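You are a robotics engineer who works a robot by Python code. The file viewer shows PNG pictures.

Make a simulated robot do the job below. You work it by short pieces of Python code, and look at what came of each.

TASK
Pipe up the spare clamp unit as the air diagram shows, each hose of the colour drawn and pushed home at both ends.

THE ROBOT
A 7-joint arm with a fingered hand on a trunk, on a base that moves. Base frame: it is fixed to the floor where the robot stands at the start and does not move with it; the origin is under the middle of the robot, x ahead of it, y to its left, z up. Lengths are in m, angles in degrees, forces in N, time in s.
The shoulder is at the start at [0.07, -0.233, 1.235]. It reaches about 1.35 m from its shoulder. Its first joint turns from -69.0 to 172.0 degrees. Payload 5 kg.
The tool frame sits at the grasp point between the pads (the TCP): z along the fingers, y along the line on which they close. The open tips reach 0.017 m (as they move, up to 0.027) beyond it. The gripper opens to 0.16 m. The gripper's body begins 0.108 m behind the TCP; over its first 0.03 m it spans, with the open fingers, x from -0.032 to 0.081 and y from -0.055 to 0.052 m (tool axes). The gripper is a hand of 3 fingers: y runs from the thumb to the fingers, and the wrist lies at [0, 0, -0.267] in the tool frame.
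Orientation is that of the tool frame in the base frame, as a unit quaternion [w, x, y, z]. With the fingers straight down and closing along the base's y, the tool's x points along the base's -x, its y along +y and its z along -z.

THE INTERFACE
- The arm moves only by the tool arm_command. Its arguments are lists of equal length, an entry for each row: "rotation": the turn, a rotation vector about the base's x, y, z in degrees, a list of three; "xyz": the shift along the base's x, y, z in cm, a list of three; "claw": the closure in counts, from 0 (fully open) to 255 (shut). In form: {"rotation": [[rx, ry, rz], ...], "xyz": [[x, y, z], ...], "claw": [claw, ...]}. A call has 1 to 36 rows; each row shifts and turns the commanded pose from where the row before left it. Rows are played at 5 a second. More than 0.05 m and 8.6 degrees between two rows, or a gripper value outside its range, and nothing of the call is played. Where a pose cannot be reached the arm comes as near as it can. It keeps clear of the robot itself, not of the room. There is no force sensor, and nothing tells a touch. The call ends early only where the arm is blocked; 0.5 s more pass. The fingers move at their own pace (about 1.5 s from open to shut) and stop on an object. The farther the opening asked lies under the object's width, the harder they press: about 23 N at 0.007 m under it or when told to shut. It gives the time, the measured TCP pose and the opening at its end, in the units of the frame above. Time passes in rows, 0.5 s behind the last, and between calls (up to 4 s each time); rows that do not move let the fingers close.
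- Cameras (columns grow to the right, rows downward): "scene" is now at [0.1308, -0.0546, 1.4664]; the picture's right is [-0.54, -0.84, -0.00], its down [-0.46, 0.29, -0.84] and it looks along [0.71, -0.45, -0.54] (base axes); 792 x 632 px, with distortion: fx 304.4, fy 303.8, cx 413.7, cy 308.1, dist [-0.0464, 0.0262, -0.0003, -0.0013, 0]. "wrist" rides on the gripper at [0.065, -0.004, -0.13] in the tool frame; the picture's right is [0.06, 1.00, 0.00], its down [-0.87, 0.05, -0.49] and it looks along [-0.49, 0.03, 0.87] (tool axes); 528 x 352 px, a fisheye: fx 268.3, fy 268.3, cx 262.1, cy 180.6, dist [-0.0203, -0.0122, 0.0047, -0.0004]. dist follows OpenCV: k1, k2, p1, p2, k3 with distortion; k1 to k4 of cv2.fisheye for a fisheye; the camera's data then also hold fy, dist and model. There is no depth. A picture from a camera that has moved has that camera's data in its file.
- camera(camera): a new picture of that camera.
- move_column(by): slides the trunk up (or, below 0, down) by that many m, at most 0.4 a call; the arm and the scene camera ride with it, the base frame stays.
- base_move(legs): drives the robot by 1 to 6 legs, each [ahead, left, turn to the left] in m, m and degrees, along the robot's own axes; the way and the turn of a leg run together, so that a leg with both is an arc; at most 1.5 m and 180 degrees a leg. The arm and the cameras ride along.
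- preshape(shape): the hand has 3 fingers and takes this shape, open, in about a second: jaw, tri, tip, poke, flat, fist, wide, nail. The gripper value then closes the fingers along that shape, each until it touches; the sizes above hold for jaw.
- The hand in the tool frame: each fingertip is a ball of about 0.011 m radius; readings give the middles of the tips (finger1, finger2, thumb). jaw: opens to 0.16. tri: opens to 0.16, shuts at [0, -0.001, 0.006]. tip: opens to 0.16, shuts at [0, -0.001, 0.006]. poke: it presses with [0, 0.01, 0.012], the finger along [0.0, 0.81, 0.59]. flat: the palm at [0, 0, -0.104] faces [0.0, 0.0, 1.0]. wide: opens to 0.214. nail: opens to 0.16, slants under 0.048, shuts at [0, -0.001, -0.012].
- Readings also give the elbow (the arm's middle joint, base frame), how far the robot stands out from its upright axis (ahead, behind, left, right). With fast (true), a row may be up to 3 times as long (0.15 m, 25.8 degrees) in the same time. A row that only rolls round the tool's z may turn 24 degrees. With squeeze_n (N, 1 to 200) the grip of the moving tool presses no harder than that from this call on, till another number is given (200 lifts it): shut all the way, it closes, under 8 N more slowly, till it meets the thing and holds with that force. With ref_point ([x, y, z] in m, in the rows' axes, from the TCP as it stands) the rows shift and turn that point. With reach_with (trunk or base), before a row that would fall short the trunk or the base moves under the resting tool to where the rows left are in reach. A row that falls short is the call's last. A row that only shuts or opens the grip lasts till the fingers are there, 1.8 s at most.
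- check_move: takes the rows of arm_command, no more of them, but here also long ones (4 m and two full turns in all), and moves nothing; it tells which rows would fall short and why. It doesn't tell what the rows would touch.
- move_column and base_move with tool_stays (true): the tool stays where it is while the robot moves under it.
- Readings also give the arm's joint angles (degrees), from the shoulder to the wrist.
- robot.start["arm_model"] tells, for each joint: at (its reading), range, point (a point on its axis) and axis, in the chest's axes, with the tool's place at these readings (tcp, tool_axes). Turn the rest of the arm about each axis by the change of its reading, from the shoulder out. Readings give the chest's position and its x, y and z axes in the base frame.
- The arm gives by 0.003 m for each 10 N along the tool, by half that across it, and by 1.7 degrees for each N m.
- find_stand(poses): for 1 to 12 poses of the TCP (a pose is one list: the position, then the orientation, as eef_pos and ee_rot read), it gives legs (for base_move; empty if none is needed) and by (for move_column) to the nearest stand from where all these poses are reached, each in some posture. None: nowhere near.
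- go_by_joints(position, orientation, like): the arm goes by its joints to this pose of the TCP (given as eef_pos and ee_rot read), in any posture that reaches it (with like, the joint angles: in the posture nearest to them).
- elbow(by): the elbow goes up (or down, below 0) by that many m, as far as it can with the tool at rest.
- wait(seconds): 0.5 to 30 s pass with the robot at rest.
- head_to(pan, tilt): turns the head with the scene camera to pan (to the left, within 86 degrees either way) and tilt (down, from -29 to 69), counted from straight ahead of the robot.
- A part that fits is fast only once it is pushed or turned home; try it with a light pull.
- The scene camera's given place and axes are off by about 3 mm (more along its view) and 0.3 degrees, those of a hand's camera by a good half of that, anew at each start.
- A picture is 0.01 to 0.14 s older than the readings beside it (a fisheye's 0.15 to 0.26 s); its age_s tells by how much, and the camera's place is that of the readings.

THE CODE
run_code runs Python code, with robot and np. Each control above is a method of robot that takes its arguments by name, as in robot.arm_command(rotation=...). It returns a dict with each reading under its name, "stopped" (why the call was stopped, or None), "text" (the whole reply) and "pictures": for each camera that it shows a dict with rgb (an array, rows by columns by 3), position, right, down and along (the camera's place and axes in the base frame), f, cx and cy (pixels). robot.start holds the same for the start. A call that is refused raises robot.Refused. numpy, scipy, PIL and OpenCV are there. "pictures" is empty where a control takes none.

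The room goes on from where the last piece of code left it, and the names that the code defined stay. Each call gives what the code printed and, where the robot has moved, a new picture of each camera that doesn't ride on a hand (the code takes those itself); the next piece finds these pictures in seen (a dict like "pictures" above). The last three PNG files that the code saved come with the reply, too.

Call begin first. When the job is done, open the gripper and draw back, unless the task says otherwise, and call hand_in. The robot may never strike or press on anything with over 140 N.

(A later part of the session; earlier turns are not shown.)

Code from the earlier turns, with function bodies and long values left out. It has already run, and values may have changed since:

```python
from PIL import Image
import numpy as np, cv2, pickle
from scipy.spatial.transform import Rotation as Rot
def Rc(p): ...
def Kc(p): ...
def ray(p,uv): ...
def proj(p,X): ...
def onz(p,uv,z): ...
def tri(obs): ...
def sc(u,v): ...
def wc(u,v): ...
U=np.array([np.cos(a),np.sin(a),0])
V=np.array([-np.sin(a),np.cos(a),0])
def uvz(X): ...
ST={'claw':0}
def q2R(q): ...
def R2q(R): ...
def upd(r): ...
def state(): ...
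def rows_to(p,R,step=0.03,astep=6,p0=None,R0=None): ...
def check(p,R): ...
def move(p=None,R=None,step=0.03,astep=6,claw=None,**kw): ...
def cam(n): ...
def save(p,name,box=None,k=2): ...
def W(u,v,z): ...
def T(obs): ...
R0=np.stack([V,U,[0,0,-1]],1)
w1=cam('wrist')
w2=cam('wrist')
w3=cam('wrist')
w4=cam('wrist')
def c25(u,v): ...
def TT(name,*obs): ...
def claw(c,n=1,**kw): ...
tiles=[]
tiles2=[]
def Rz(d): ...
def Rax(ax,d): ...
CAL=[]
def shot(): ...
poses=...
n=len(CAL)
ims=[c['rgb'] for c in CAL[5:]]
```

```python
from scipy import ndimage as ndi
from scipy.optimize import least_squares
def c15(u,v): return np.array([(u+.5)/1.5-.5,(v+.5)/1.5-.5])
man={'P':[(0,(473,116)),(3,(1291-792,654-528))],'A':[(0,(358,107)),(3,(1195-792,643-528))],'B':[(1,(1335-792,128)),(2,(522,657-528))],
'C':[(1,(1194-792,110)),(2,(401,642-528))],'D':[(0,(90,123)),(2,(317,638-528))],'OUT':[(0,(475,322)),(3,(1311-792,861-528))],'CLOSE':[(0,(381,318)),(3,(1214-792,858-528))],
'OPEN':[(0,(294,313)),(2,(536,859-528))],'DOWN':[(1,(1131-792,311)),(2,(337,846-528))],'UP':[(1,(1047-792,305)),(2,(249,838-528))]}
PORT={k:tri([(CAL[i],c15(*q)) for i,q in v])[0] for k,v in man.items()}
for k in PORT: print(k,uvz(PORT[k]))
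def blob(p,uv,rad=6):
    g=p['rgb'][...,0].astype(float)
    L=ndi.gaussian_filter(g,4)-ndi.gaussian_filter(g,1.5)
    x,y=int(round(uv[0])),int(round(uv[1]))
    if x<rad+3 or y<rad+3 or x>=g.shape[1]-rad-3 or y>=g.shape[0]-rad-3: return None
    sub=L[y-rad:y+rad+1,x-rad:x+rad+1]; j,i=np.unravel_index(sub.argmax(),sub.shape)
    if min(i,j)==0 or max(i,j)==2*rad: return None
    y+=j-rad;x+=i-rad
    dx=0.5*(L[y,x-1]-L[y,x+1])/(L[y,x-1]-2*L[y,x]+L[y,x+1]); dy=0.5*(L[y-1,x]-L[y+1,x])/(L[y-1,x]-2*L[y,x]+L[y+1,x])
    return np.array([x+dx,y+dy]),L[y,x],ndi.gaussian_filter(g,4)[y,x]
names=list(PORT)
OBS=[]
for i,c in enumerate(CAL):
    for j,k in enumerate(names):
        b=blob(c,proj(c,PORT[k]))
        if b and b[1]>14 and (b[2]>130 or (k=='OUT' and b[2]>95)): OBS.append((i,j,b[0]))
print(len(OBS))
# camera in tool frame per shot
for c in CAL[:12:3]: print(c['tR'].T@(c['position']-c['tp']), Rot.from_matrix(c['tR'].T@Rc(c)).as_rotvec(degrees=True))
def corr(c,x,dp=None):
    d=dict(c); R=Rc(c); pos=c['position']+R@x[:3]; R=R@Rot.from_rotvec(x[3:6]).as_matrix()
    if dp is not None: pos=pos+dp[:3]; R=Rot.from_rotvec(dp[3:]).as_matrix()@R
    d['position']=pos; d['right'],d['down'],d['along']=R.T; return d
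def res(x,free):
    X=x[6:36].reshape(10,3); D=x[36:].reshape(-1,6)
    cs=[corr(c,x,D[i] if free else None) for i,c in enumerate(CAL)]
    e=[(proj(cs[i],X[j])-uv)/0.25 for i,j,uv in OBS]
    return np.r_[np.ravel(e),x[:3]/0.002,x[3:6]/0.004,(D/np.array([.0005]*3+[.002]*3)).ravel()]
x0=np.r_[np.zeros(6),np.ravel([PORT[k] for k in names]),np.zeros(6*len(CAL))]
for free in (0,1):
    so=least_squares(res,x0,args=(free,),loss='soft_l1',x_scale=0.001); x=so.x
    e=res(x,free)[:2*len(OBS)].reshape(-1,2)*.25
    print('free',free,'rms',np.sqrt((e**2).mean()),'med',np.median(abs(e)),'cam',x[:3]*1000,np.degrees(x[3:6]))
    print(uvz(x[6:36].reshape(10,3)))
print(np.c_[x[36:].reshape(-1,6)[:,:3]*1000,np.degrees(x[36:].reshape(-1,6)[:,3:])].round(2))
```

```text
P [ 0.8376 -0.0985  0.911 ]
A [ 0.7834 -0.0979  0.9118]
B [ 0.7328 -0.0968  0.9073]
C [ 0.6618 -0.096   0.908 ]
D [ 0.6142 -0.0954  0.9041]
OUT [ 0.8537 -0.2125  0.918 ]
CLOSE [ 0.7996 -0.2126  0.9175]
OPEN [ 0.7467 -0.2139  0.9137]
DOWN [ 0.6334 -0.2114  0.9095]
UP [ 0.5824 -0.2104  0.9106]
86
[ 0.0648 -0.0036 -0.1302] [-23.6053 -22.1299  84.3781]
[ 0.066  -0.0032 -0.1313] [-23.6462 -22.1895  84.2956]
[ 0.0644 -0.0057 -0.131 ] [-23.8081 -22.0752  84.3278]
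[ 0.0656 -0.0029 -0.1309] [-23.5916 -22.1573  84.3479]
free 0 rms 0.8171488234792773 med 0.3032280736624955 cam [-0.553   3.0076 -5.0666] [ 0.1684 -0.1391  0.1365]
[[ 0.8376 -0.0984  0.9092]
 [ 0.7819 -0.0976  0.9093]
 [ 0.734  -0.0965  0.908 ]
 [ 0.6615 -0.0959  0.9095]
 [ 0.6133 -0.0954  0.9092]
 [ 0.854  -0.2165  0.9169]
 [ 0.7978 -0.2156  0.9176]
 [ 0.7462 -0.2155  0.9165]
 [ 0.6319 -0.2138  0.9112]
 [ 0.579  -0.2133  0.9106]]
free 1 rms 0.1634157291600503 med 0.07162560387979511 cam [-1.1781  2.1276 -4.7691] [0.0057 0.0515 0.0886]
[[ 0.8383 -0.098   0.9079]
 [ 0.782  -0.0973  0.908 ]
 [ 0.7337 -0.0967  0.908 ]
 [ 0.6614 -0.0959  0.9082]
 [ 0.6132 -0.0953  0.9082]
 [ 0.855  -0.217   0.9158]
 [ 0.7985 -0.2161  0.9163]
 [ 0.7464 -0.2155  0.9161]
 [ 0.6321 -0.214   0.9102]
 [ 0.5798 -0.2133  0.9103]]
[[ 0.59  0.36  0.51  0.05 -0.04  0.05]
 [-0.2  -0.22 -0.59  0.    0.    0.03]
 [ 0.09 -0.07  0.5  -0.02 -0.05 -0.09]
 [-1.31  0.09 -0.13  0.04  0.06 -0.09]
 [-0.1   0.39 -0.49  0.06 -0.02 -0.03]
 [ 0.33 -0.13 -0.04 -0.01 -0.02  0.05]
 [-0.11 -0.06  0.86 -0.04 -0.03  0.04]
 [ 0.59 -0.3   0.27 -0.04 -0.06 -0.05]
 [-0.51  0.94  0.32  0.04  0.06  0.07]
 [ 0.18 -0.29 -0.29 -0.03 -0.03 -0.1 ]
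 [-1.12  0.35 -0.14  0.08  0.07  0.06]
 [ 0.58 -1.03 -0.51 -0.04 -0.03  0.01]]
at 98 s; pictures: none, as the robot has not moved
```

```python
XC=x[:6].copy()
PORT={k:x[6:36].reshape(10,3)[j].copy() for j,k in enumerate(names)}
# mean camera pose in the tool frame (corrected)
cc=[corr(c,XC) for c in CAL]
CT_p=np.mean([c['tR'].T@(c['position']-c['tp']) for c in cc],0)
CT_R=Rot.from_matrix([c['tR'].T@Rc(c) for c in cc]).mean().as_matrix()
print(CT_p,CT_R)
def shot(wait=True):
    if wait: state()
    w=corr(cam('wrist'),XC); w['tp']=ST['p'].copy(); w['tR']=ST['R'].copy(); w['tips']=np.array(ST['r']['fingertips']); return w
def toolcam(w):
    d=dict(w); d['position']=CT_p; d['right'],d['down'],d['along']=CT_R.T; return d
w1,w2,w3,w4=[corr(w,XC) for w in (w1,w2,w3,w4)]
TT('label BL',(w1,(632,222)),(w2,(553,189)),(w3,(790,137)),(w4,(317,47)))
TT('label BR',(w1,(884,250)),(w2,(905,226)),(w3,(1091,206)),(w4,(639,37)))
b1=TT('blue1b tip',(w1,(594,343)),(w2,(503,356)),(w3,(727,306)),(w4,(272,200)))
b2=TT('blue1b rear',(w1,(691,377)),(w2,(637,403)),(w3,(862,362)),(w4,(382,230)))
k3=TT('black1b tip',(w1,(858,324)),(w2,(872,328)),(w3,(1065,298)),(w4,(605,133)))
k4=TT('black1b rear',(w1,(877,410)),(w2,(896,447)),(w4,(654,263)))
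print(np.linalg.norm(b1-b2),np.linalg.norm(k3-k4))
move(W(0.78,-0.12,1.05),R0,astep=8)
print(uvz(seen['scene']['position']))
Rv=Rax(V,0)@Rax(U,-20)@R0
for P_,R_ in [(W(0.85,0.10,1.25),R0),(W(0.85,0.12,1.25),Rax(V,-70)@R0),(W(0.85,0.12,1.25),Rax(V,70)@R0)]: print(R_[:,2]@U,check(P_,R_))
```

```text
[ 0.0656 -0.0052 -0.136 ] [[ 0.062  -0.869  -0.491 ]
 [ 0.9981  0.0534  0.0314]
 [-0.0011 -0.492   0.8706]]
label BL [ 1.0705 -0.0387  0.865 ] [array([ 0.5, -0.1]), array([-0.3,  0.1]), array([ 0.2, -1.7]), array([-0.4,  1.6])]
label BR [ 1.167  -0.0405  0.8647] [array([0.1, 0.2]), array([-0.6,  0.5]), array([ 0.4, -1.1]), array([0.2, 0.5])]
blue1b tip [ 1.058  -0.0846  0.8726] [array([-0.2, -0. ]), array([-0.5,  0.4]), array([ 0.8, -0.8]), array([0.3, 0.5])]
blue1b rear [ 1.0961 -0.0961  0.8741] [array([0.2, 0.3]), array([-0.2,  0.2]), array([ 0.1, -1.4]), array([-0.2,  0.8])]
black1b tip [ 1.1595 -0.0694  0.8716] [array([ 0.6, -0. ]), array([-0.9,  0.1]), array([ 0.6, -1.2]), array([-0.3,  1.5])]
black1b rear [ 1.1745 -0.1047  0.8734] [array([0.9, 0.1]), array([-0.6, -0.8]), array([-0.6,  0.7])]
0.039801211001088 0.03841069620354661
at [ 0.6836 -0.3949  1.0513] err mm [1.9 2.6 1.3] deg 0.3 w 0.1597 J [128.7, 37.6, -114.6, 127.5, -71.8, 23.6, 88.5]
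[0.9212 0.339  1.4541]
0.0 every row is in reach
fingertips at the last pose, as now bent (base frame): [[0.918, -0.239, 1.243], [0.907, -0.267, 1.243], [0.742, -0.186, 1.245]]
0.9396926207859083 would fall short: row 6, 7, 8, 9 (row 6: joint 4 at its end (1 is at the shoulder); short by 0.022 m and 5.0 degrees; the last pose is in reach with the trunk moved by -0.2 m; with reach_with the robot looks for a place from which the rows are in reach)
fingertips at the last pose, as now bent (base frame): [[0.875, -0.201, 1.333], [0.864, -0.228, 1.333], [0.809, -0.191, 1.162]]
-0.9396926207859083 would fall short: row 8, 9 (row 8: the arm would meet the robot's body; short by 0.023 m and 5.0 degrees; no clear posture reaches the last pose from here; it does with the base 0.0 m ahead and 0.1 to the left and the trunk moved by 0.3; it does with the tool turned by [-6.0, -14.0, 0.0] degrees about the base axes; with reach_with the robot looks for a place from which the rows are in reach)
fingertips at the last pose, as now bent (base frame): [[0.864, -0.196, 1.162], [0.853, -0.224, 1.162], [0.801, -0.188, 1.335]]
at 101 s; pictures: scene
```

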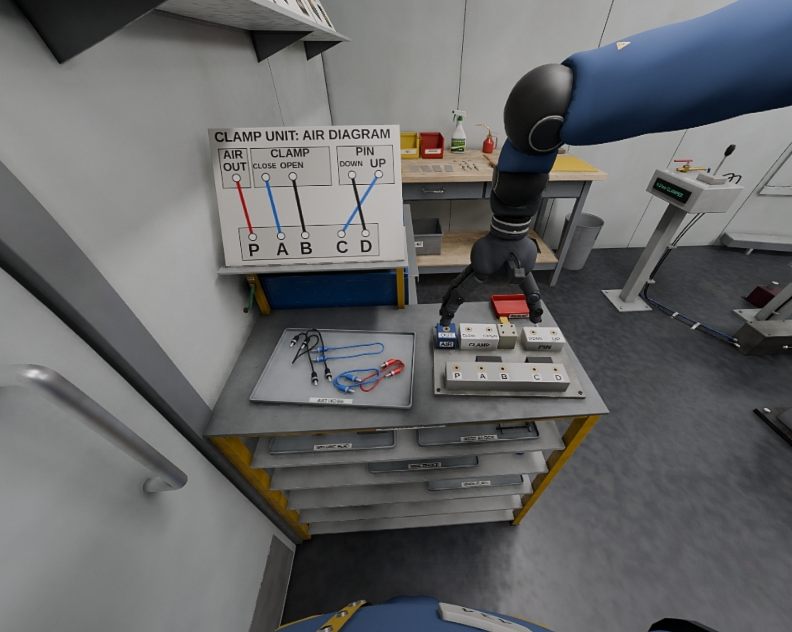

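```python
print(check(W(0.9,0.12,1.36),R0))
r=move(W(0.88,0.05,1.15),R0,claw=232)
r=move(W(0.9,0.12,1.36),R0)
robot.head_to(pan=-3,tilt=15)
s=cam('scene'); c=proj(s,ST['p']).astype(int); print(c)
save(s,'a.png',(c[0]-130,c[1]-200,c[0]+130,c[1]+50),4)
w=shot(); wt=toolcam(w)
im=np.array(Image.fromarray(w['rgb']).resize((528*5,352*5),Image.BICUBIC))
def circ(im,p,X,rad,k,col=(255,255,0)):
    d=X-p['position']; d/=np.linalg.norm(d); a=np.cross(d,[0.3,0.5,0.1]); a/=np.linalg.norm(a); b=np.cross(d,a)
    t=np.linspace(0,2*np.pi,40); P=X+rad*(np.outer(np.cos(t),a)+np.outer(np.sin(t),b))
    q=((proj(p,P)+.5)*k-.5); cv2.polylines(im,[np.round(q).astype(np.int32)],True,col,1)
for t in w['tips']: circ(im,wt,t,0.011,5)
Image.fromarray(im[450:1250,800:1900]).save('b.png')
```

```text
every row is in reach
fingertips at the last pose, as now bent (base frame): [[0.972, -0.239, 1.353], [0.961, -0.267, 1.353], [0.796, -0.186, 1.355]]
at [ 0.8369 -0.2786  1.1509] err mm [-0.2 -2.6  0.9] deg 0.3 w 0.0437 J [137.5, 29.8, -98.4, 139.5, -66.9, 38.0, 115.7]
at [ 0.8825 -0.2149  1.3579] err mm [ 1.1  3.3 -2.1] deg 0.1 w 0.0138 J [154.5, 29.8, -89.7, 128.5, -73.0, 63.4, 110.4]
[428 405]
at 108 s; pictures: scene, a.png, b.png
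```

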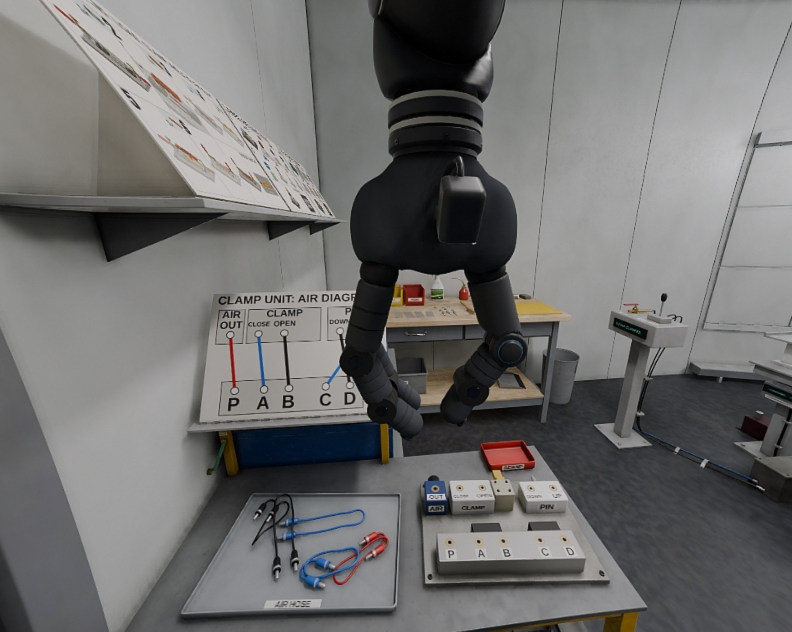

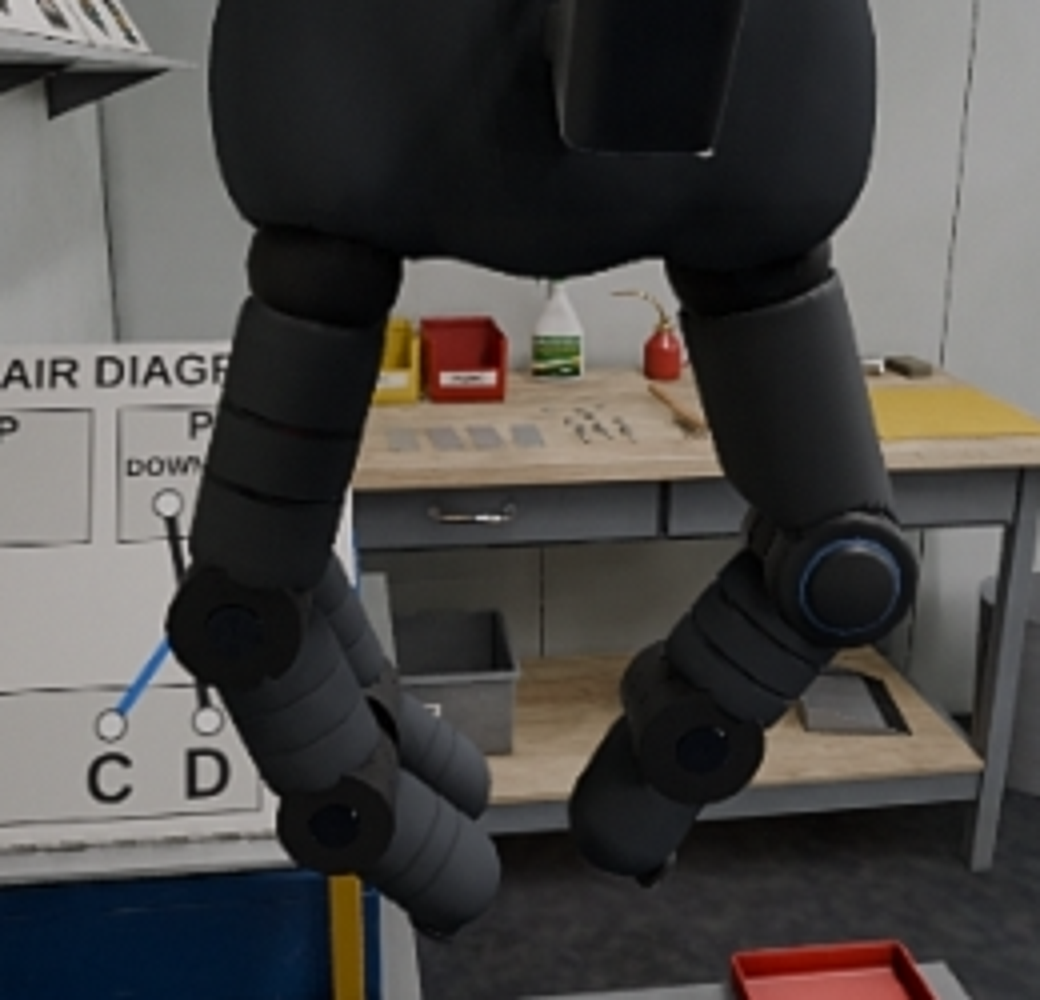

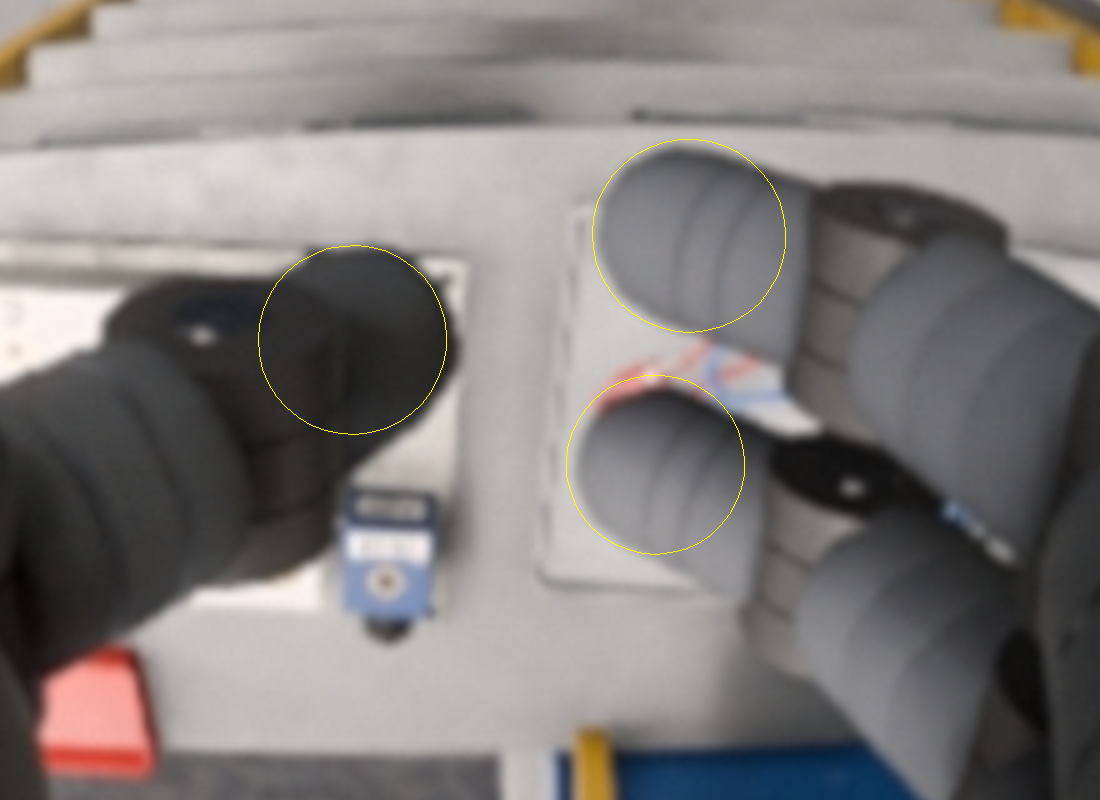

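```python
robot.head_to(pan=0,tilt=45)
r=move(W(0.95,0.0,1.1),R0)
r=move(W(1.01,-0.05,0.93),R0)
r=move(W(1.01,-0.05,0.91),R0)
def rel(d,rv=(0,0,0),n=1,**kw):
    d=np.array(d,float); rv=np.array(rv,float)
    return upd(robot.arm_command(rotation=[list(rv/n)]*n,xyz=[list(d*100/n)]*n,claw=[ST['claw']]*n,**kw))
def gray(w): return cv2.cvtColor(w['rgb'],cv2.COLOR_RGB2GRAY)
ref=shot(); save(ref,'a.png',k=2)
g0=gray(ref); mask=np.zeros_like(g0); mask[10:110,20:500]=255; mask[110:200,20:90]=255
f0=cv2.goodFeaturesToTrack(g0,60,0.02,8,mask=mask)
def flow(w):
    f1,st,er=cv2.calcOpticalFlowPyrLK(g0,gray(w),f0,None,winSize=(15,15)); return np.median((f1-f0)[:,0],0)
print(uvz(ST['p']),uvz(ref['position']))
for d in [V*0.002,V*0.002,-V*0.004,V*0.0005,-V*0.0005,U*0.002,-U*0.002,V*0.02,-V*0.02,V*0.0]:
    rel(d); w=shot(); print(uvz(d)*1000,uvz(ST['p']),uvz(w['position']),flow(w))
```

```text
at [ 0.8859 -0.3487  1.1   ] err mm [ 2.  -0.5  0. ] deg 0.2 w 0.0138 J [132.1, 20.9, -102.7, 132.4, -64.7, 30.7, 115.2]
at [ 0.9173 -0.4206  0.9307] err mm [-4.1 -3.9  0.7] deg 0.0 w 0.0138 J [118.1, 11.2, -112.7, 124.7, -61.1, 13.5, 112.6]
at [ 0.9227 -0.4161  0.9082] err mm [ 1.3  0.6 -1.8] deg 0.0 w 0.0138 J [116.2, 10.2, -113.4, 124.9, -60.8, 11.1, 113.4]
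[ 1.0111 -0.0493  0.9081] [1.0068 0.0149 1.0442]
[-0.  2.  0.] [ 1.0101 -0.0485  0.9091] [1.0067 0.0173 1.045 ] [2.0819 1.869 ]
[-0.  2.  0.] [ 1.0107 -0.0438  0.9084] [1.0064 0.0205 1.0444] [3.2254 4.9042]
[ 0. -4. -0.] [ 1.01   -0.0473  0.9069] [1.005  0.0182 1.045 ] [3.0456 1.9932]
[-0.   0.5  0. ] [ 1.01   -0.0473  0.9069] [1.005  0.0182 1.045 ] [3.0208 1.9866]
[ 0.  -0.5 -0. ] [ 1.01   -0.0473  0.9069] [1.005  0.0182 1.045 ] [2.8145 1.9996]
[ 2. -0.  0.] [ 1.0119 -0.0474  0.908 ] [1.007  0.0176 1.0445] [1.2606 2.0526]
[-2.  0. -0.] [ 1.011  -0.047   0.9087] [1.0063 0.0176 1.0447] [2.1328 2.1663]
[-0. 20.  0.] [ 1.0098 -0.0285  0.9092] [1.0045 0.0375 1.0452] [ 5.4598 22.2663]
[  0. -20.  -0.] [ 1.0102 -0.049   0.9097] [1.0046 0.0156 1.0449] [2.714  0.7061]
[0. 0. 0.] [ 1.0105 -0.0484  0.9097] [1.0048 0.0161 1.0449] [3.1942 0.4007]
at 126 s; pictures: scene, a.png
```

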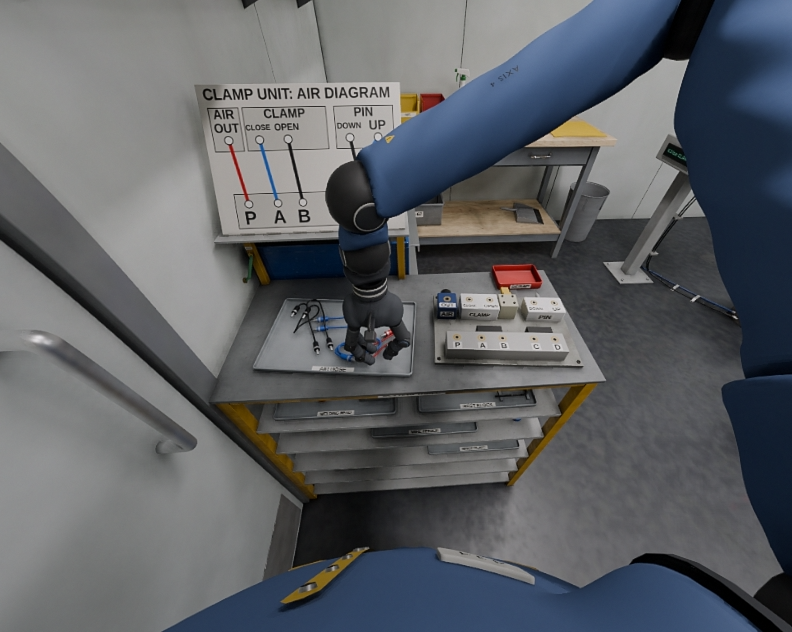

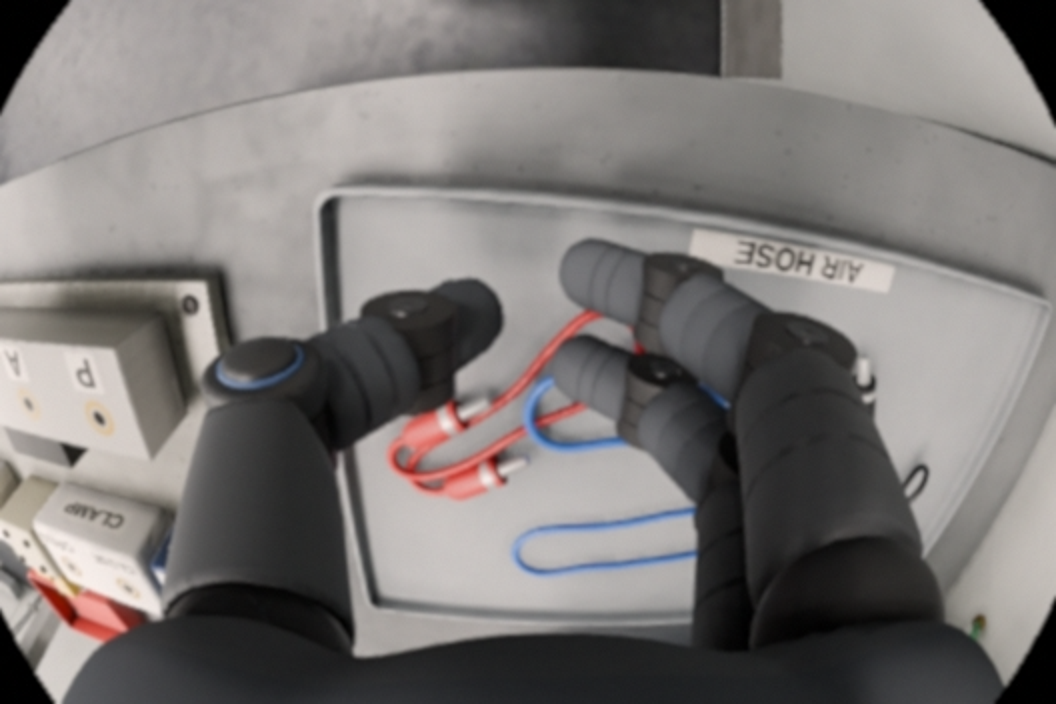

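```python
r=move(W(0.985,-0.062,0.895),R0)
ref=shot(); g0=gray(ref)
mask=np.zeros_like(g0); mask[10:135,20:500]=255; mask[110:230,20:90]=255
f0=cv2.goodFeaturesToTrack(g0,80,0.02,8,mask=mask)
X0=onz(ref,f0[:,0],0.865)
def dmove(w):
    f1,st,er=cv2.calcOpticalFlowPyrLK(g0,gray(w),f0,None,winSize=(15,15)); f1=f1[:,0]
    so=least_squares(lambda d:(proj(ref,X0-d)-f1).ravel(),np.zeros(3),loss='cauchy',f_scale=0.3,x_scale=0.001); return so.x
z0=ST['p'][2]; cz=0
for i in range(14):
    rel([0,0,-0.0015]); cz-=1.5; w=shot(False); d=dmove(w)
    print(cz,uvz(ST['p']),round(w['position'][2]-0.136,4),(uvz(d)*1000).round(1),w['tips'][:,2])
    if ST['p'][2]-(z0+cz/1000)>0.003: break
save(w,'a.png',k=2)
rel([0,0,0.03],n=2)
```

```text
at [ 0.8954 -0.4177  0.8947] err mm [ 1.7  1.  -0.3] deg 0.3 w 0.0138 J [115.6, 12.7, -115.5, 125.4, -60.2, 9.6, 110.8]
-1.5 [ 0.9863 -0.0611  0.8927] 0.893 [-0.2 -0.1 -0.1] [0.0062 0.0061 0.0049]
-3.0 [ 0.9855 -0.06    0.8923] 0.8917 [ 0.1 -0.2 -3.6] [0.0062 0.0061 0.0049]
-4.5 [ 0.9865 -0.0597  0.8908] 0.8895 [-0.7 -0.2 -5.5] [0.0062 0.0061 0.0049]
-6.0 [ 0.9847 -0.0603  0.8879] 0.889 [-0.9 -0.1 -5.5] [0.0062 0.0061 0.0049]
-7.5 [ 0.9846 -0.0606  0.8867] 0.8865 [-1.2 -0.3 -8.7] [0.0062 0.0061 0.0049]
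-9.0 [ 0.9847 -0.0611  0.8863] 0.8848 [-0.7 -0.4 -9.2] [0.0062 0.0061 0.0049]
-10.5 [ 0.9837 -0.0604  0.8848] 0.8836 [ -1.3  -0.4 -12.1] [0.0062 0.0061 0.0049]
-12.0 [ 0.984  -0.0588  0.8828] 0.8833 [ 0.1 -0.4 -2.6] [0.0062 0.0061 0.0049]
-13.5 [ 0.9839 -0.0588  0.8826] 0.884 [ -0.9  -0.3 -14.4] [0.0062 0.0061 0.0049]
-15.0 [ 0.9841 -0.0597  0.8825] 0.8836 [ -0.4  -0.4 -14.8] [0.0058 0.006  0.0045]
-16.5 [ 0.984  -0.0599  0.8827] 0.8839 [ -0.   -0.6 -15.2] [0.0059 0.006  0.0045]
at 135 s; pictures: scene, a.png
```

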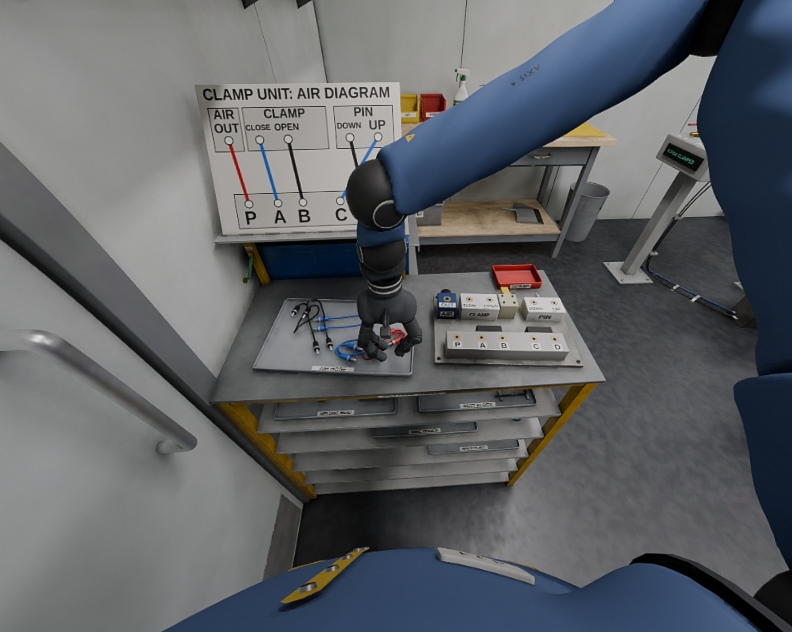

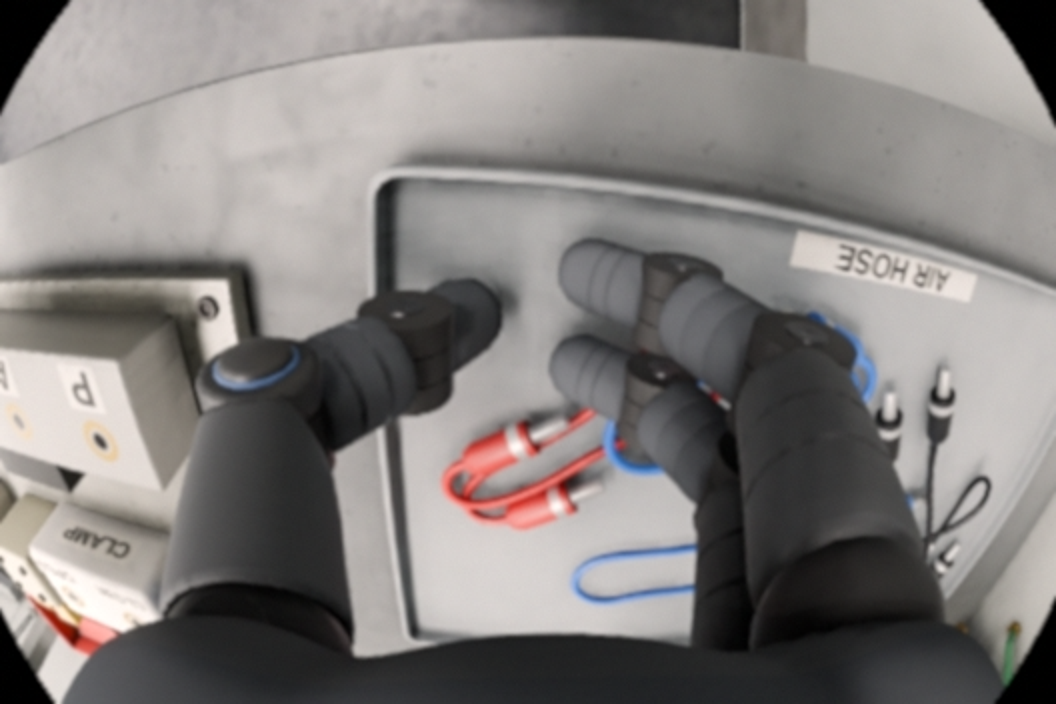

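```python
r=move(W(1.0,-0.06,0.93),R0,claw=0)
def topview(p,u0,u1,v0,v1,z,res=0.0004,grid=0.02):
    # as the robot sees it: u decreasing to the right, v increasing downward
    us=np.arange(u1,u0,-res); vs=np.arange(v0,v1,res)
    uu,vv=np.meshgrid(us,vs); X=uu.reshape(-1,1)*U+vv.reshape(-1,1)*V+np.array([0,0,z])
    q=proj(p,X).reshape(len(vs),len(us),2).astype(np.float32)
    im=cv2.remap(p['rgb'],q[...,0],q[...,1],cv2.INTER_CUBIC)
    if grid:
        for u in np.arange(np.ceil(u0/grid)*grid,u1,grid):
            x=int(round((u1-u)/res)); cv2.putText(im,'%.2f'%u,(x-14,12),0,0.38,(0,130,0),1)
            for v in np.arange(np.ceil(v0/grid)*grid,v1,grid):
                y=int(round((v-v0)/res)); cv2.drawMarker(im,(x,y),(0,170,0),cv2.MARKER_CROSS,5,1)
        for v in np.arange(np.ceil(v0/grid)*grid,v1,grid):
            cv2.putText(im,'%.2f'%v,(0,int(round((v-v0)/res))+4),0,0.38,(0,130,0),1)
    return im
Image.fromarray(topview(w2,1.03,1.21,-0.13,-0.03,0.872,0.00015,0.01)).save('a.png')
Image.fromarray(topview(w1,0.92,1.34,-0.30,0.03,0.870,0.00035,0.02)).save('b.png')
Image.fromarray(topview(CAL[0],0.5,0.95,-0.40,0.03,0.908,0.00035,0.02)).save('c.png')
```

```text
at [ 0.9103 -0.4218  0.9303] err mm [1.9 0.5 0.3] deg 0.1 w 0.0748 J [117.9, 12.0, -113.0, 124.7, -61.3, 13.3, 111.8]
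at 136 s; pictures: scene, a.png, b.png, c.png
```

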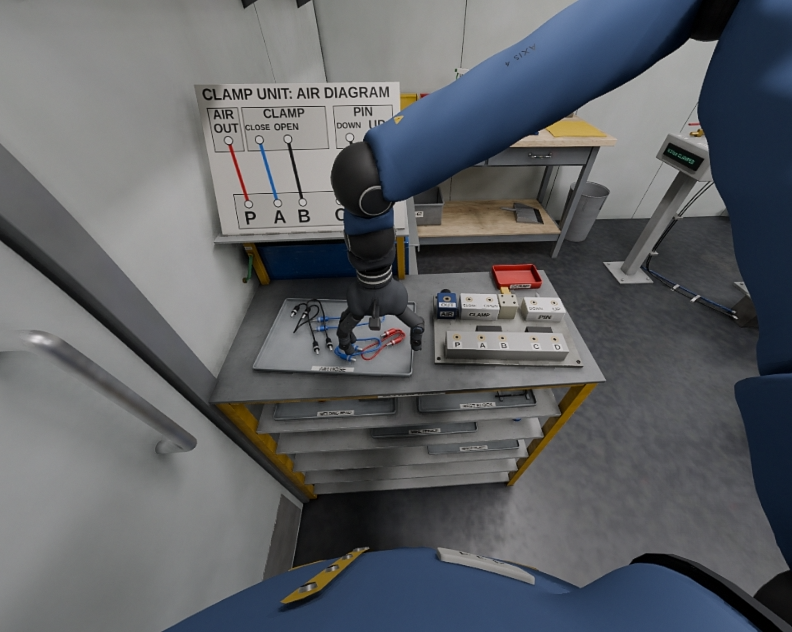

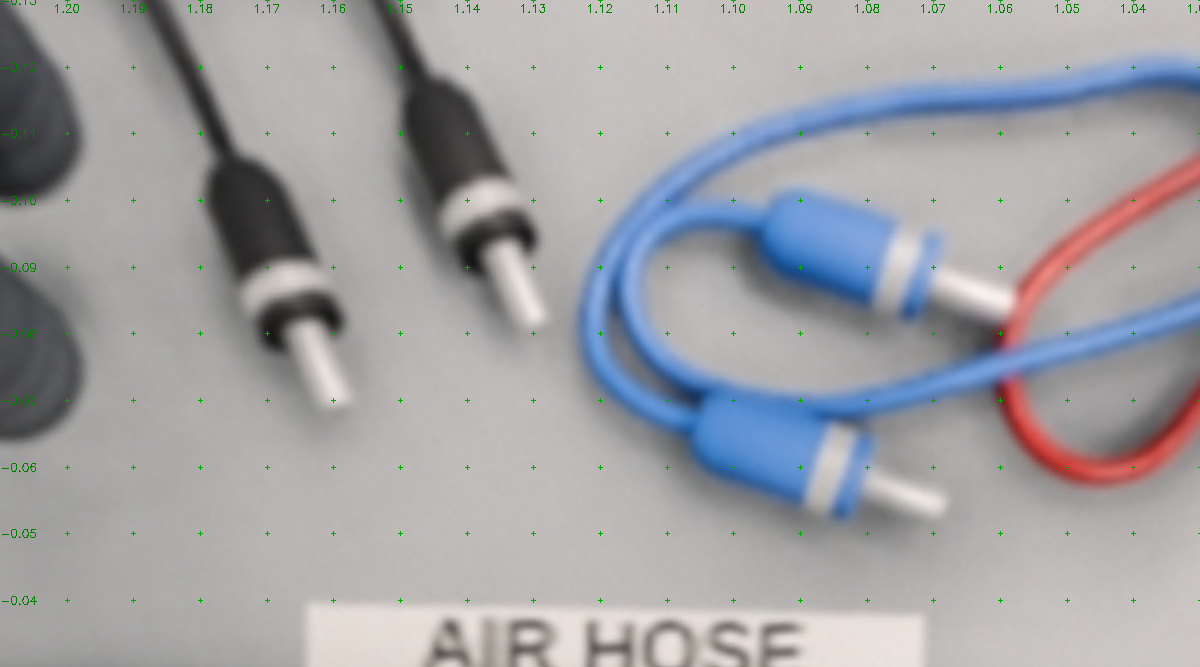

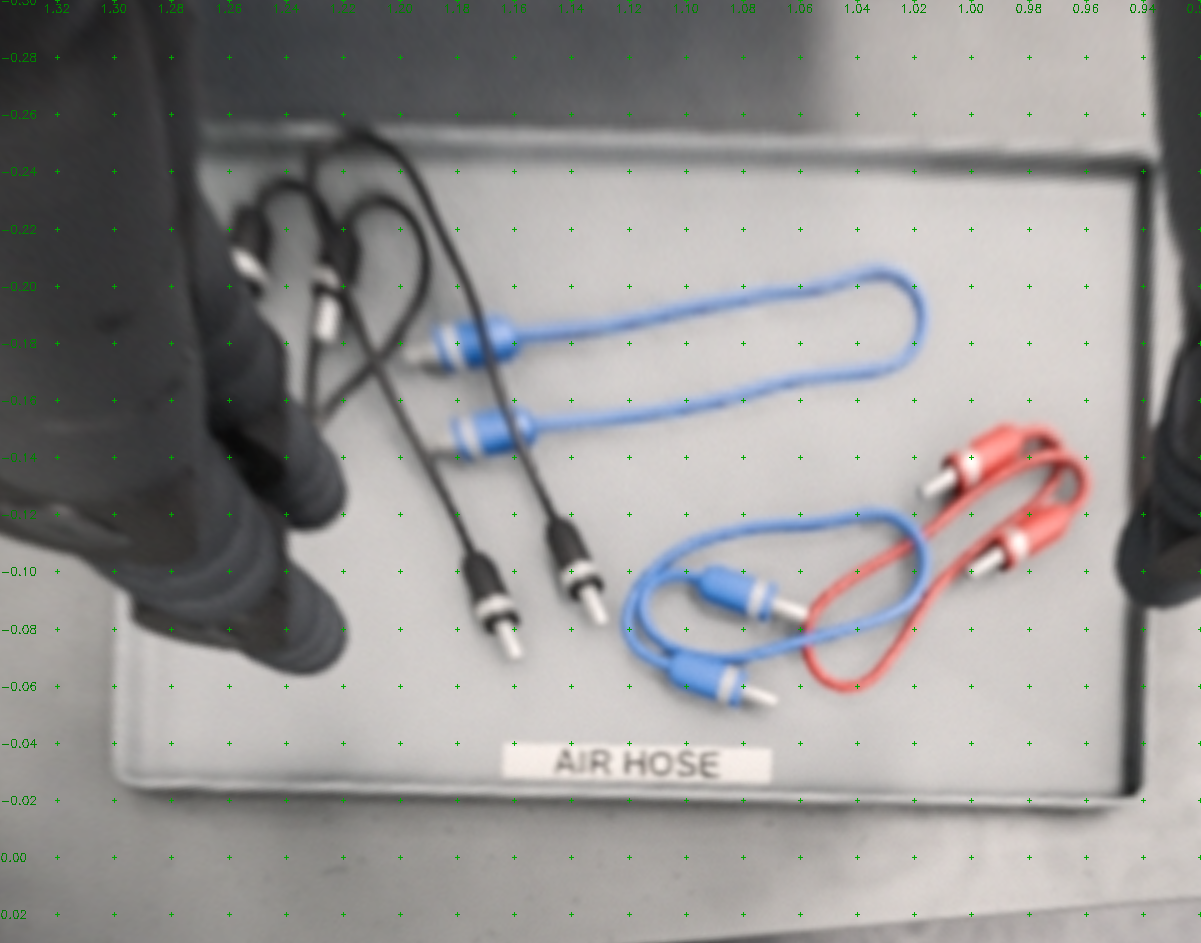

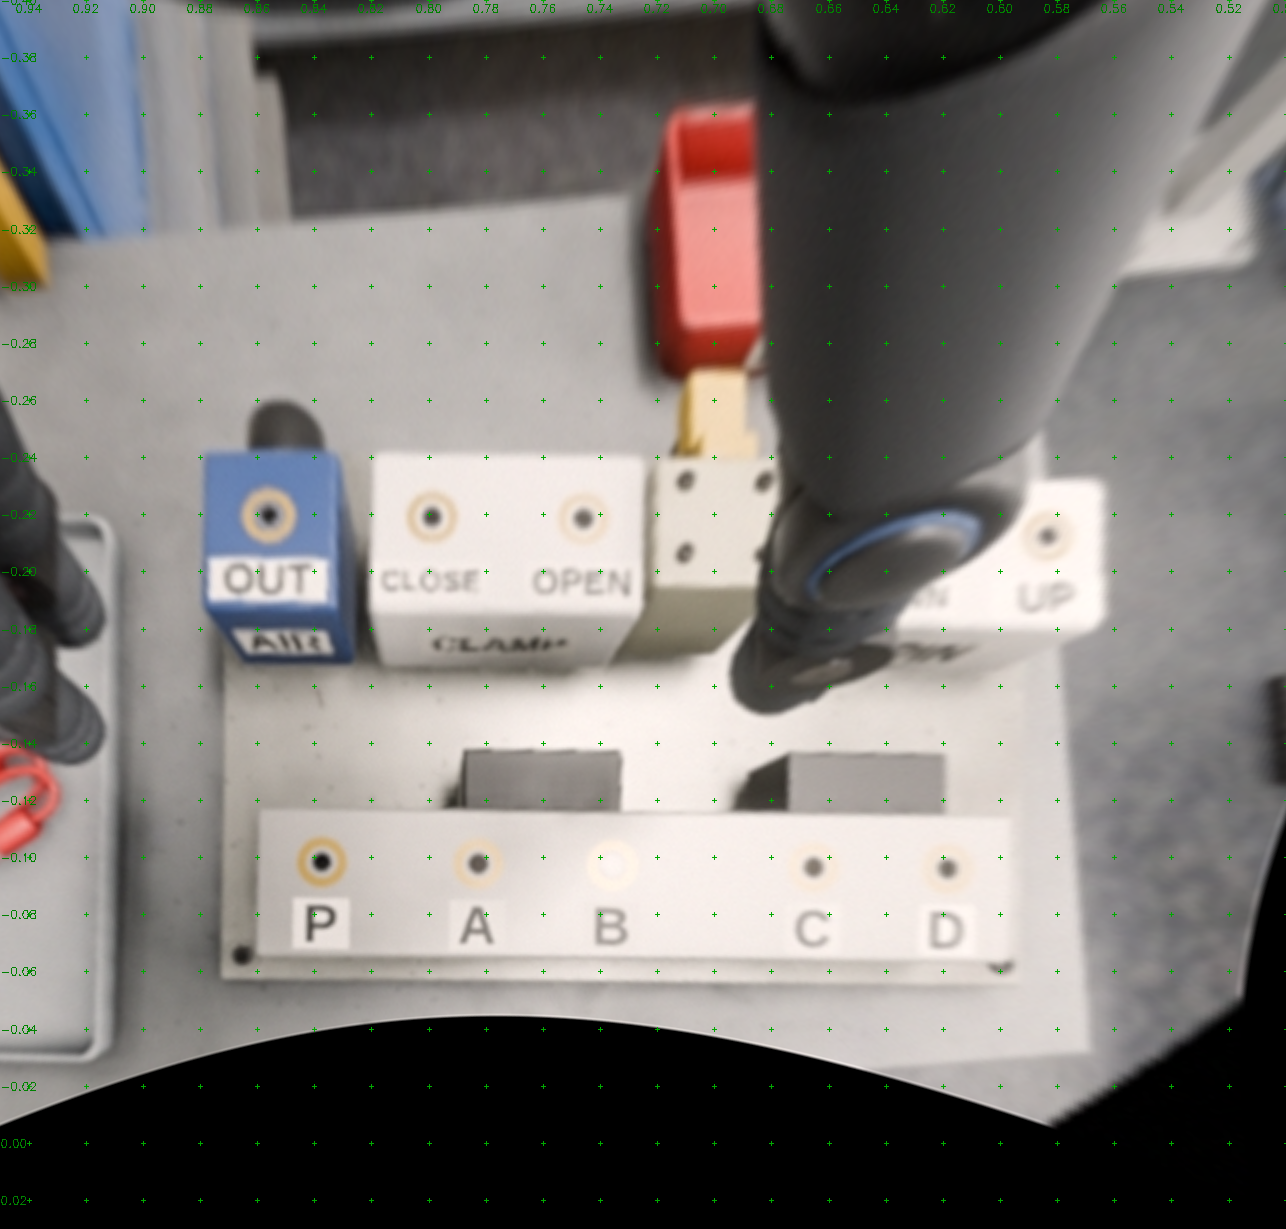

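```python
Zf=0.865
def dirv(deg): return np.cos(np.radians(deg))*U+np.sin(np.radians(deg))*V
def yawR(deg): return Rz(deg)@R0      # tool x = dirv(90+deg), tool y = dirv(deg)
def goto(p,R=None,tol=0.0012,n=2,**kw):
    R=ST['R'] if R is None else R
    r=move(p,R,**kw)
    for i in range(n):
        if np.linalg.norm(ST['p']-p)>tol*1.5 and not r.get('stopped'): r=move(p,R,**kw)
    return r
r=upd(robot.preshape(shape='tip')); ST['claw']=0
cen=W(1.169,-0.0935,0.872); RA=yawR(22.6)
claw(216)
pA=cen+RA[:,1]*0.008
goto(pA+[0,0,0.06],RA)
goto(pA+[0,0,0.035],RA)
w=shot(); print(w['tips'])
def overlay_balls(w,im,k,off=(0,0),dz=None):
    for t in w['tips']:
        X=w['tp']+w['tR']@t
        if dz is not None: X[2]=dz
        d=X-w['position']; d/=np.linalg.norm(d); a=np.cross(d,[0.3,0.5,0.1]); a/=np.linalg.norm(a); b=np.cross(d,a)
        tt=np.linspace(0,2*np.pi,40); P=X+0.011*(np.outer(np.cos(tt),a)+np.outer(np.sin(tt),b))
        q=((proj(w,P)-off+.5)*k-.5); cv2.polylines(im,[np.round(q).astype(np.int32)],True,(255,255,0),1)
def zoom(w,box=(150,60,390,260),k=5):
    return np.array(Image.fromarray(w['rgb'][box[1]:box[3],box[0]:box[2]]).resize(((box[2]-box[0])*k,(box[3]-box[1])*k),Image.BICUBIC))
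im=zoom(w); overlay_balls(w,im,5,(150,60),0.877); Image.fromarray(im).save('a.png')
print(check(W(1.245,-0.075,0.9),yawR(-68)))
```

```text
claw 216 w 0.0237 [[0.0146, 0.022, 0.0063], [-0.0144, 0.0218, 0.0065], [0.0006, -0.0241, 0.0052]]
at [ 1.0591 -0.5154  0.9315] err mm [-2.3 -0.1 -0.5] deg 0.3 w 0.0253 J [117.2, -4.8, -111.5, 106.1, -59.9, 19.3, 89.9]
at [ 1.063  -0.5148  0.9324] err mm [1.6 0.5 0.4] deg 0.3 w 0.0253 J [117.3, -4.9, -111.4, 106.1, -59.9, 19.3, 89.5]
at [ 1.0606 -0.516   0.9063] err mm [-0.8 -0.7 -0.7] deg 0.3 w 0.0253 J [115.9, -5.7, -113.1, 105.5, -59.0, 18.2, 89.7]
[[ 0.0146  0.022   0.0063]
 [-0.0156  0.023   0.006 ]
 [ 0.0006 -0.0241  0.0052]]
every row is in reach
fingertips at the last pose, as now bent (base frame): [[1.146, -0.549, 0.894], [1.116, -0.551, 0.894], [1.131, -0.503, 0.895]]
at 144 s; pictures: scene, a.png
```

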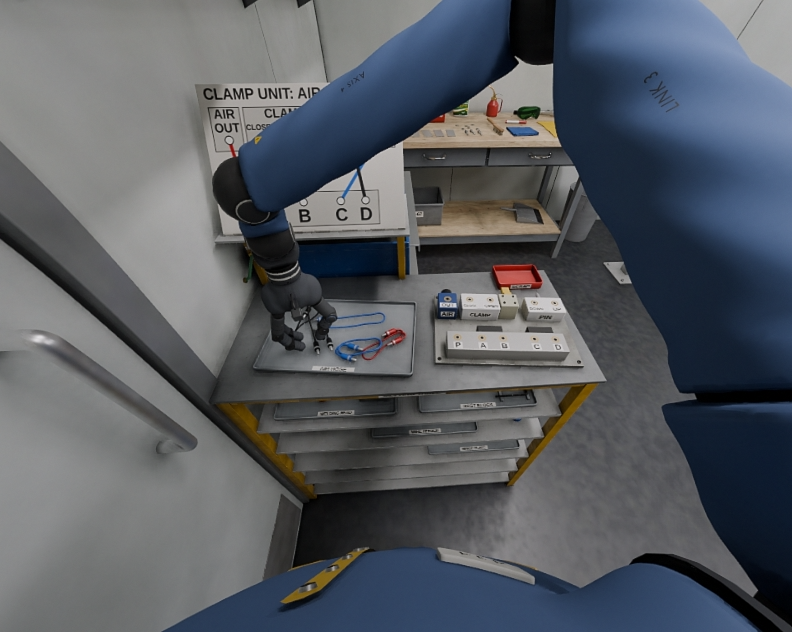

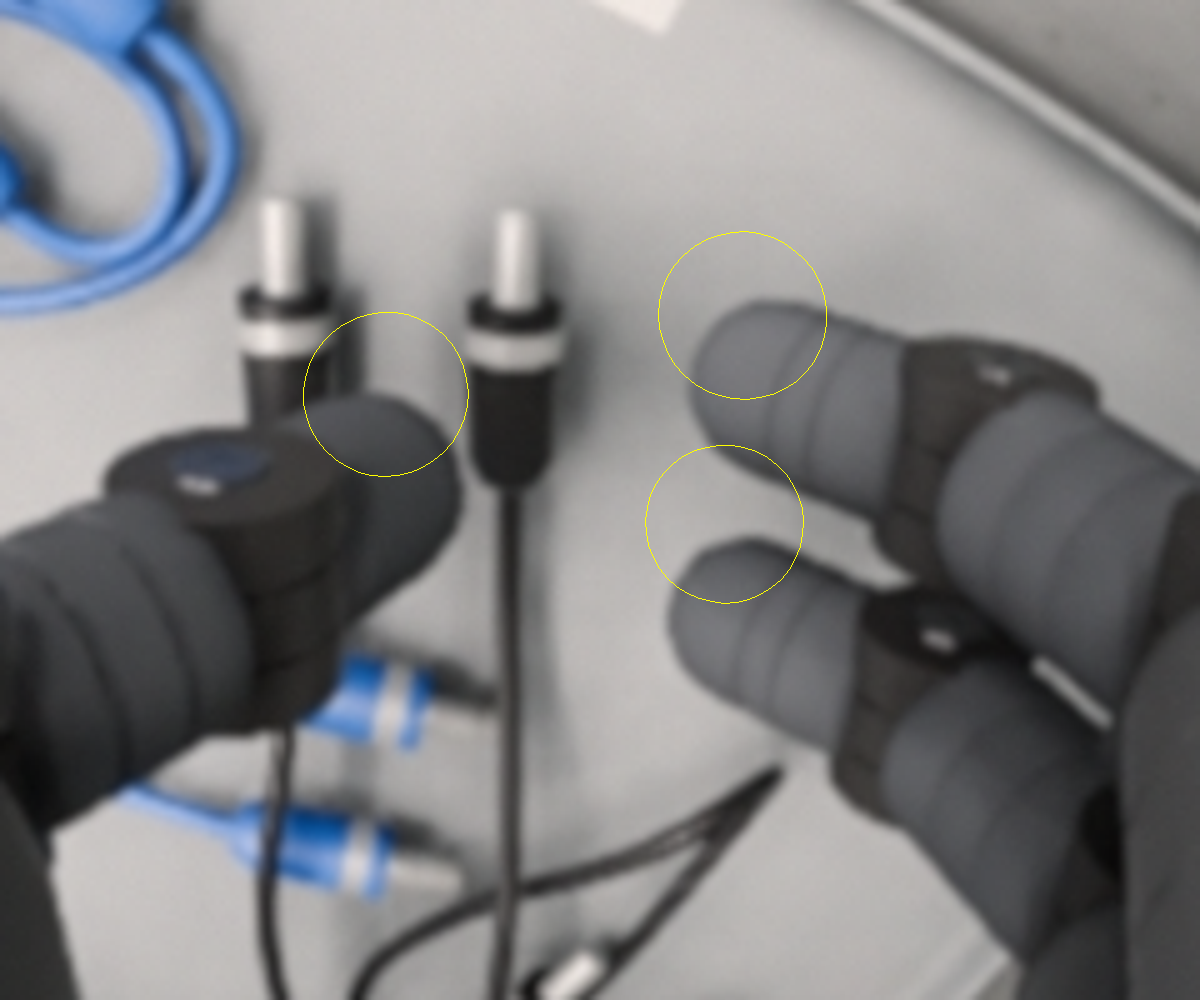

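```python
p=ST['p'].copy(); p[2]=0.8835; p+=RA[:,1]*0.000-RA[:,0]*0.001
move(p,RA,step=0.006)
wa=shot(False)
claw(255,n=3,squeeze_n=8)
wb=shot()
print(uvz(ST['p']))
Image.fromarray(np.hstack([zoom(wa,k=3),zoom(wb,k=3)])).save('a.png')
```

```text
at [ 1.0624 -0.5173  0.8835] err mm [ 1.8 -0.6  0. ] deg 0.3 w 0.0253 J [114.2, -6.2, -114.1, 105.0, -58.6, 16.5, 89.5]
claw 255 w 0.0043 [[0.0147, 0.0061, 0.0046], [-0.0149, 0.0039, 0.0061], [-0.0005, -0.0163, 0.0039]]
[ 1.1773 -0.0921  0.8848]
at 148 s; pictures: scene, a.png
```

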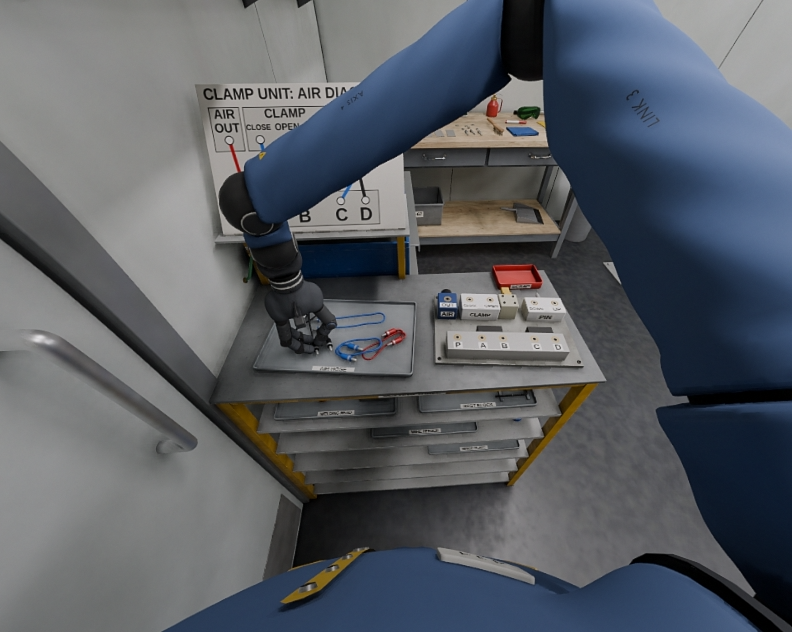

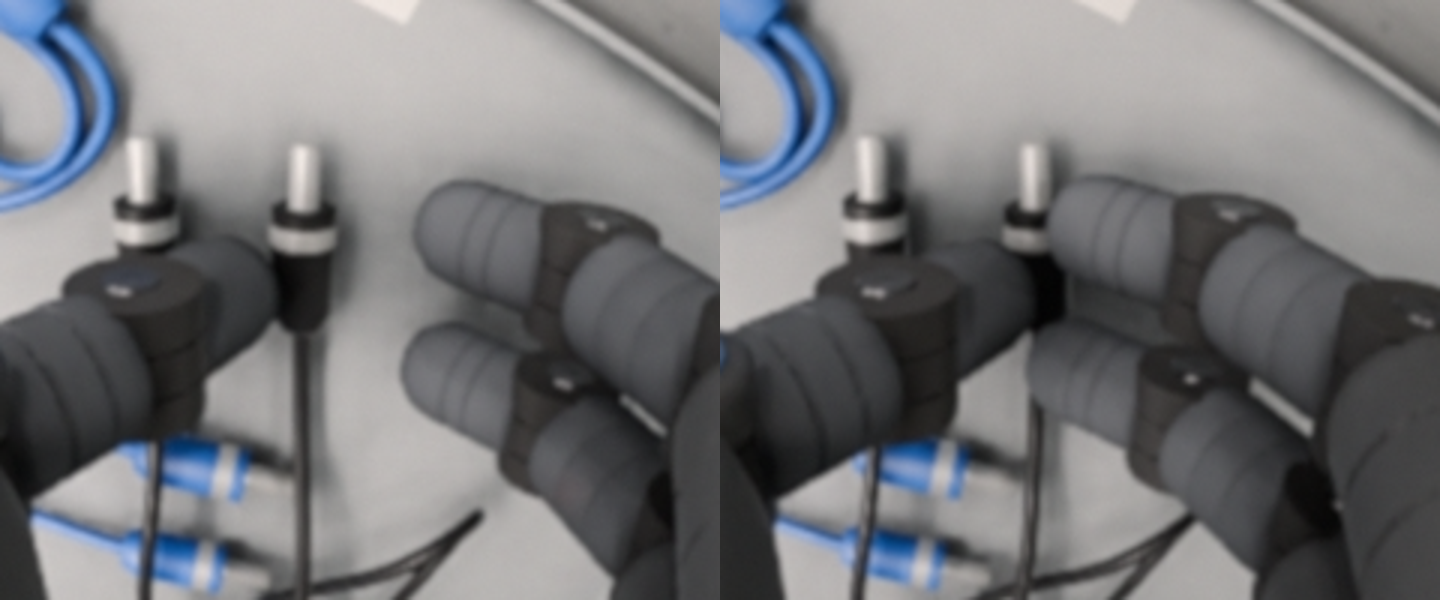

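```python
rel([0,0,0.015],n=3)
wc_=shot(); print(ST['w'],wc_['tips'],uvz(ST['p']))
Image.fromarray(np.hstack([zoom(wb,k=3),zoom(wc_,k=3)])).save('a.png')
```

```text
0.0002 [[ 0.0146  0.0054  0.0062]
 [-0.0153  0.0053  0.0058]
 [ 0.0005 -0.0092  0.0033]] [ 1.1773 -0.0925  0.8984]
at 150 s; pictures: scene, a.png
```

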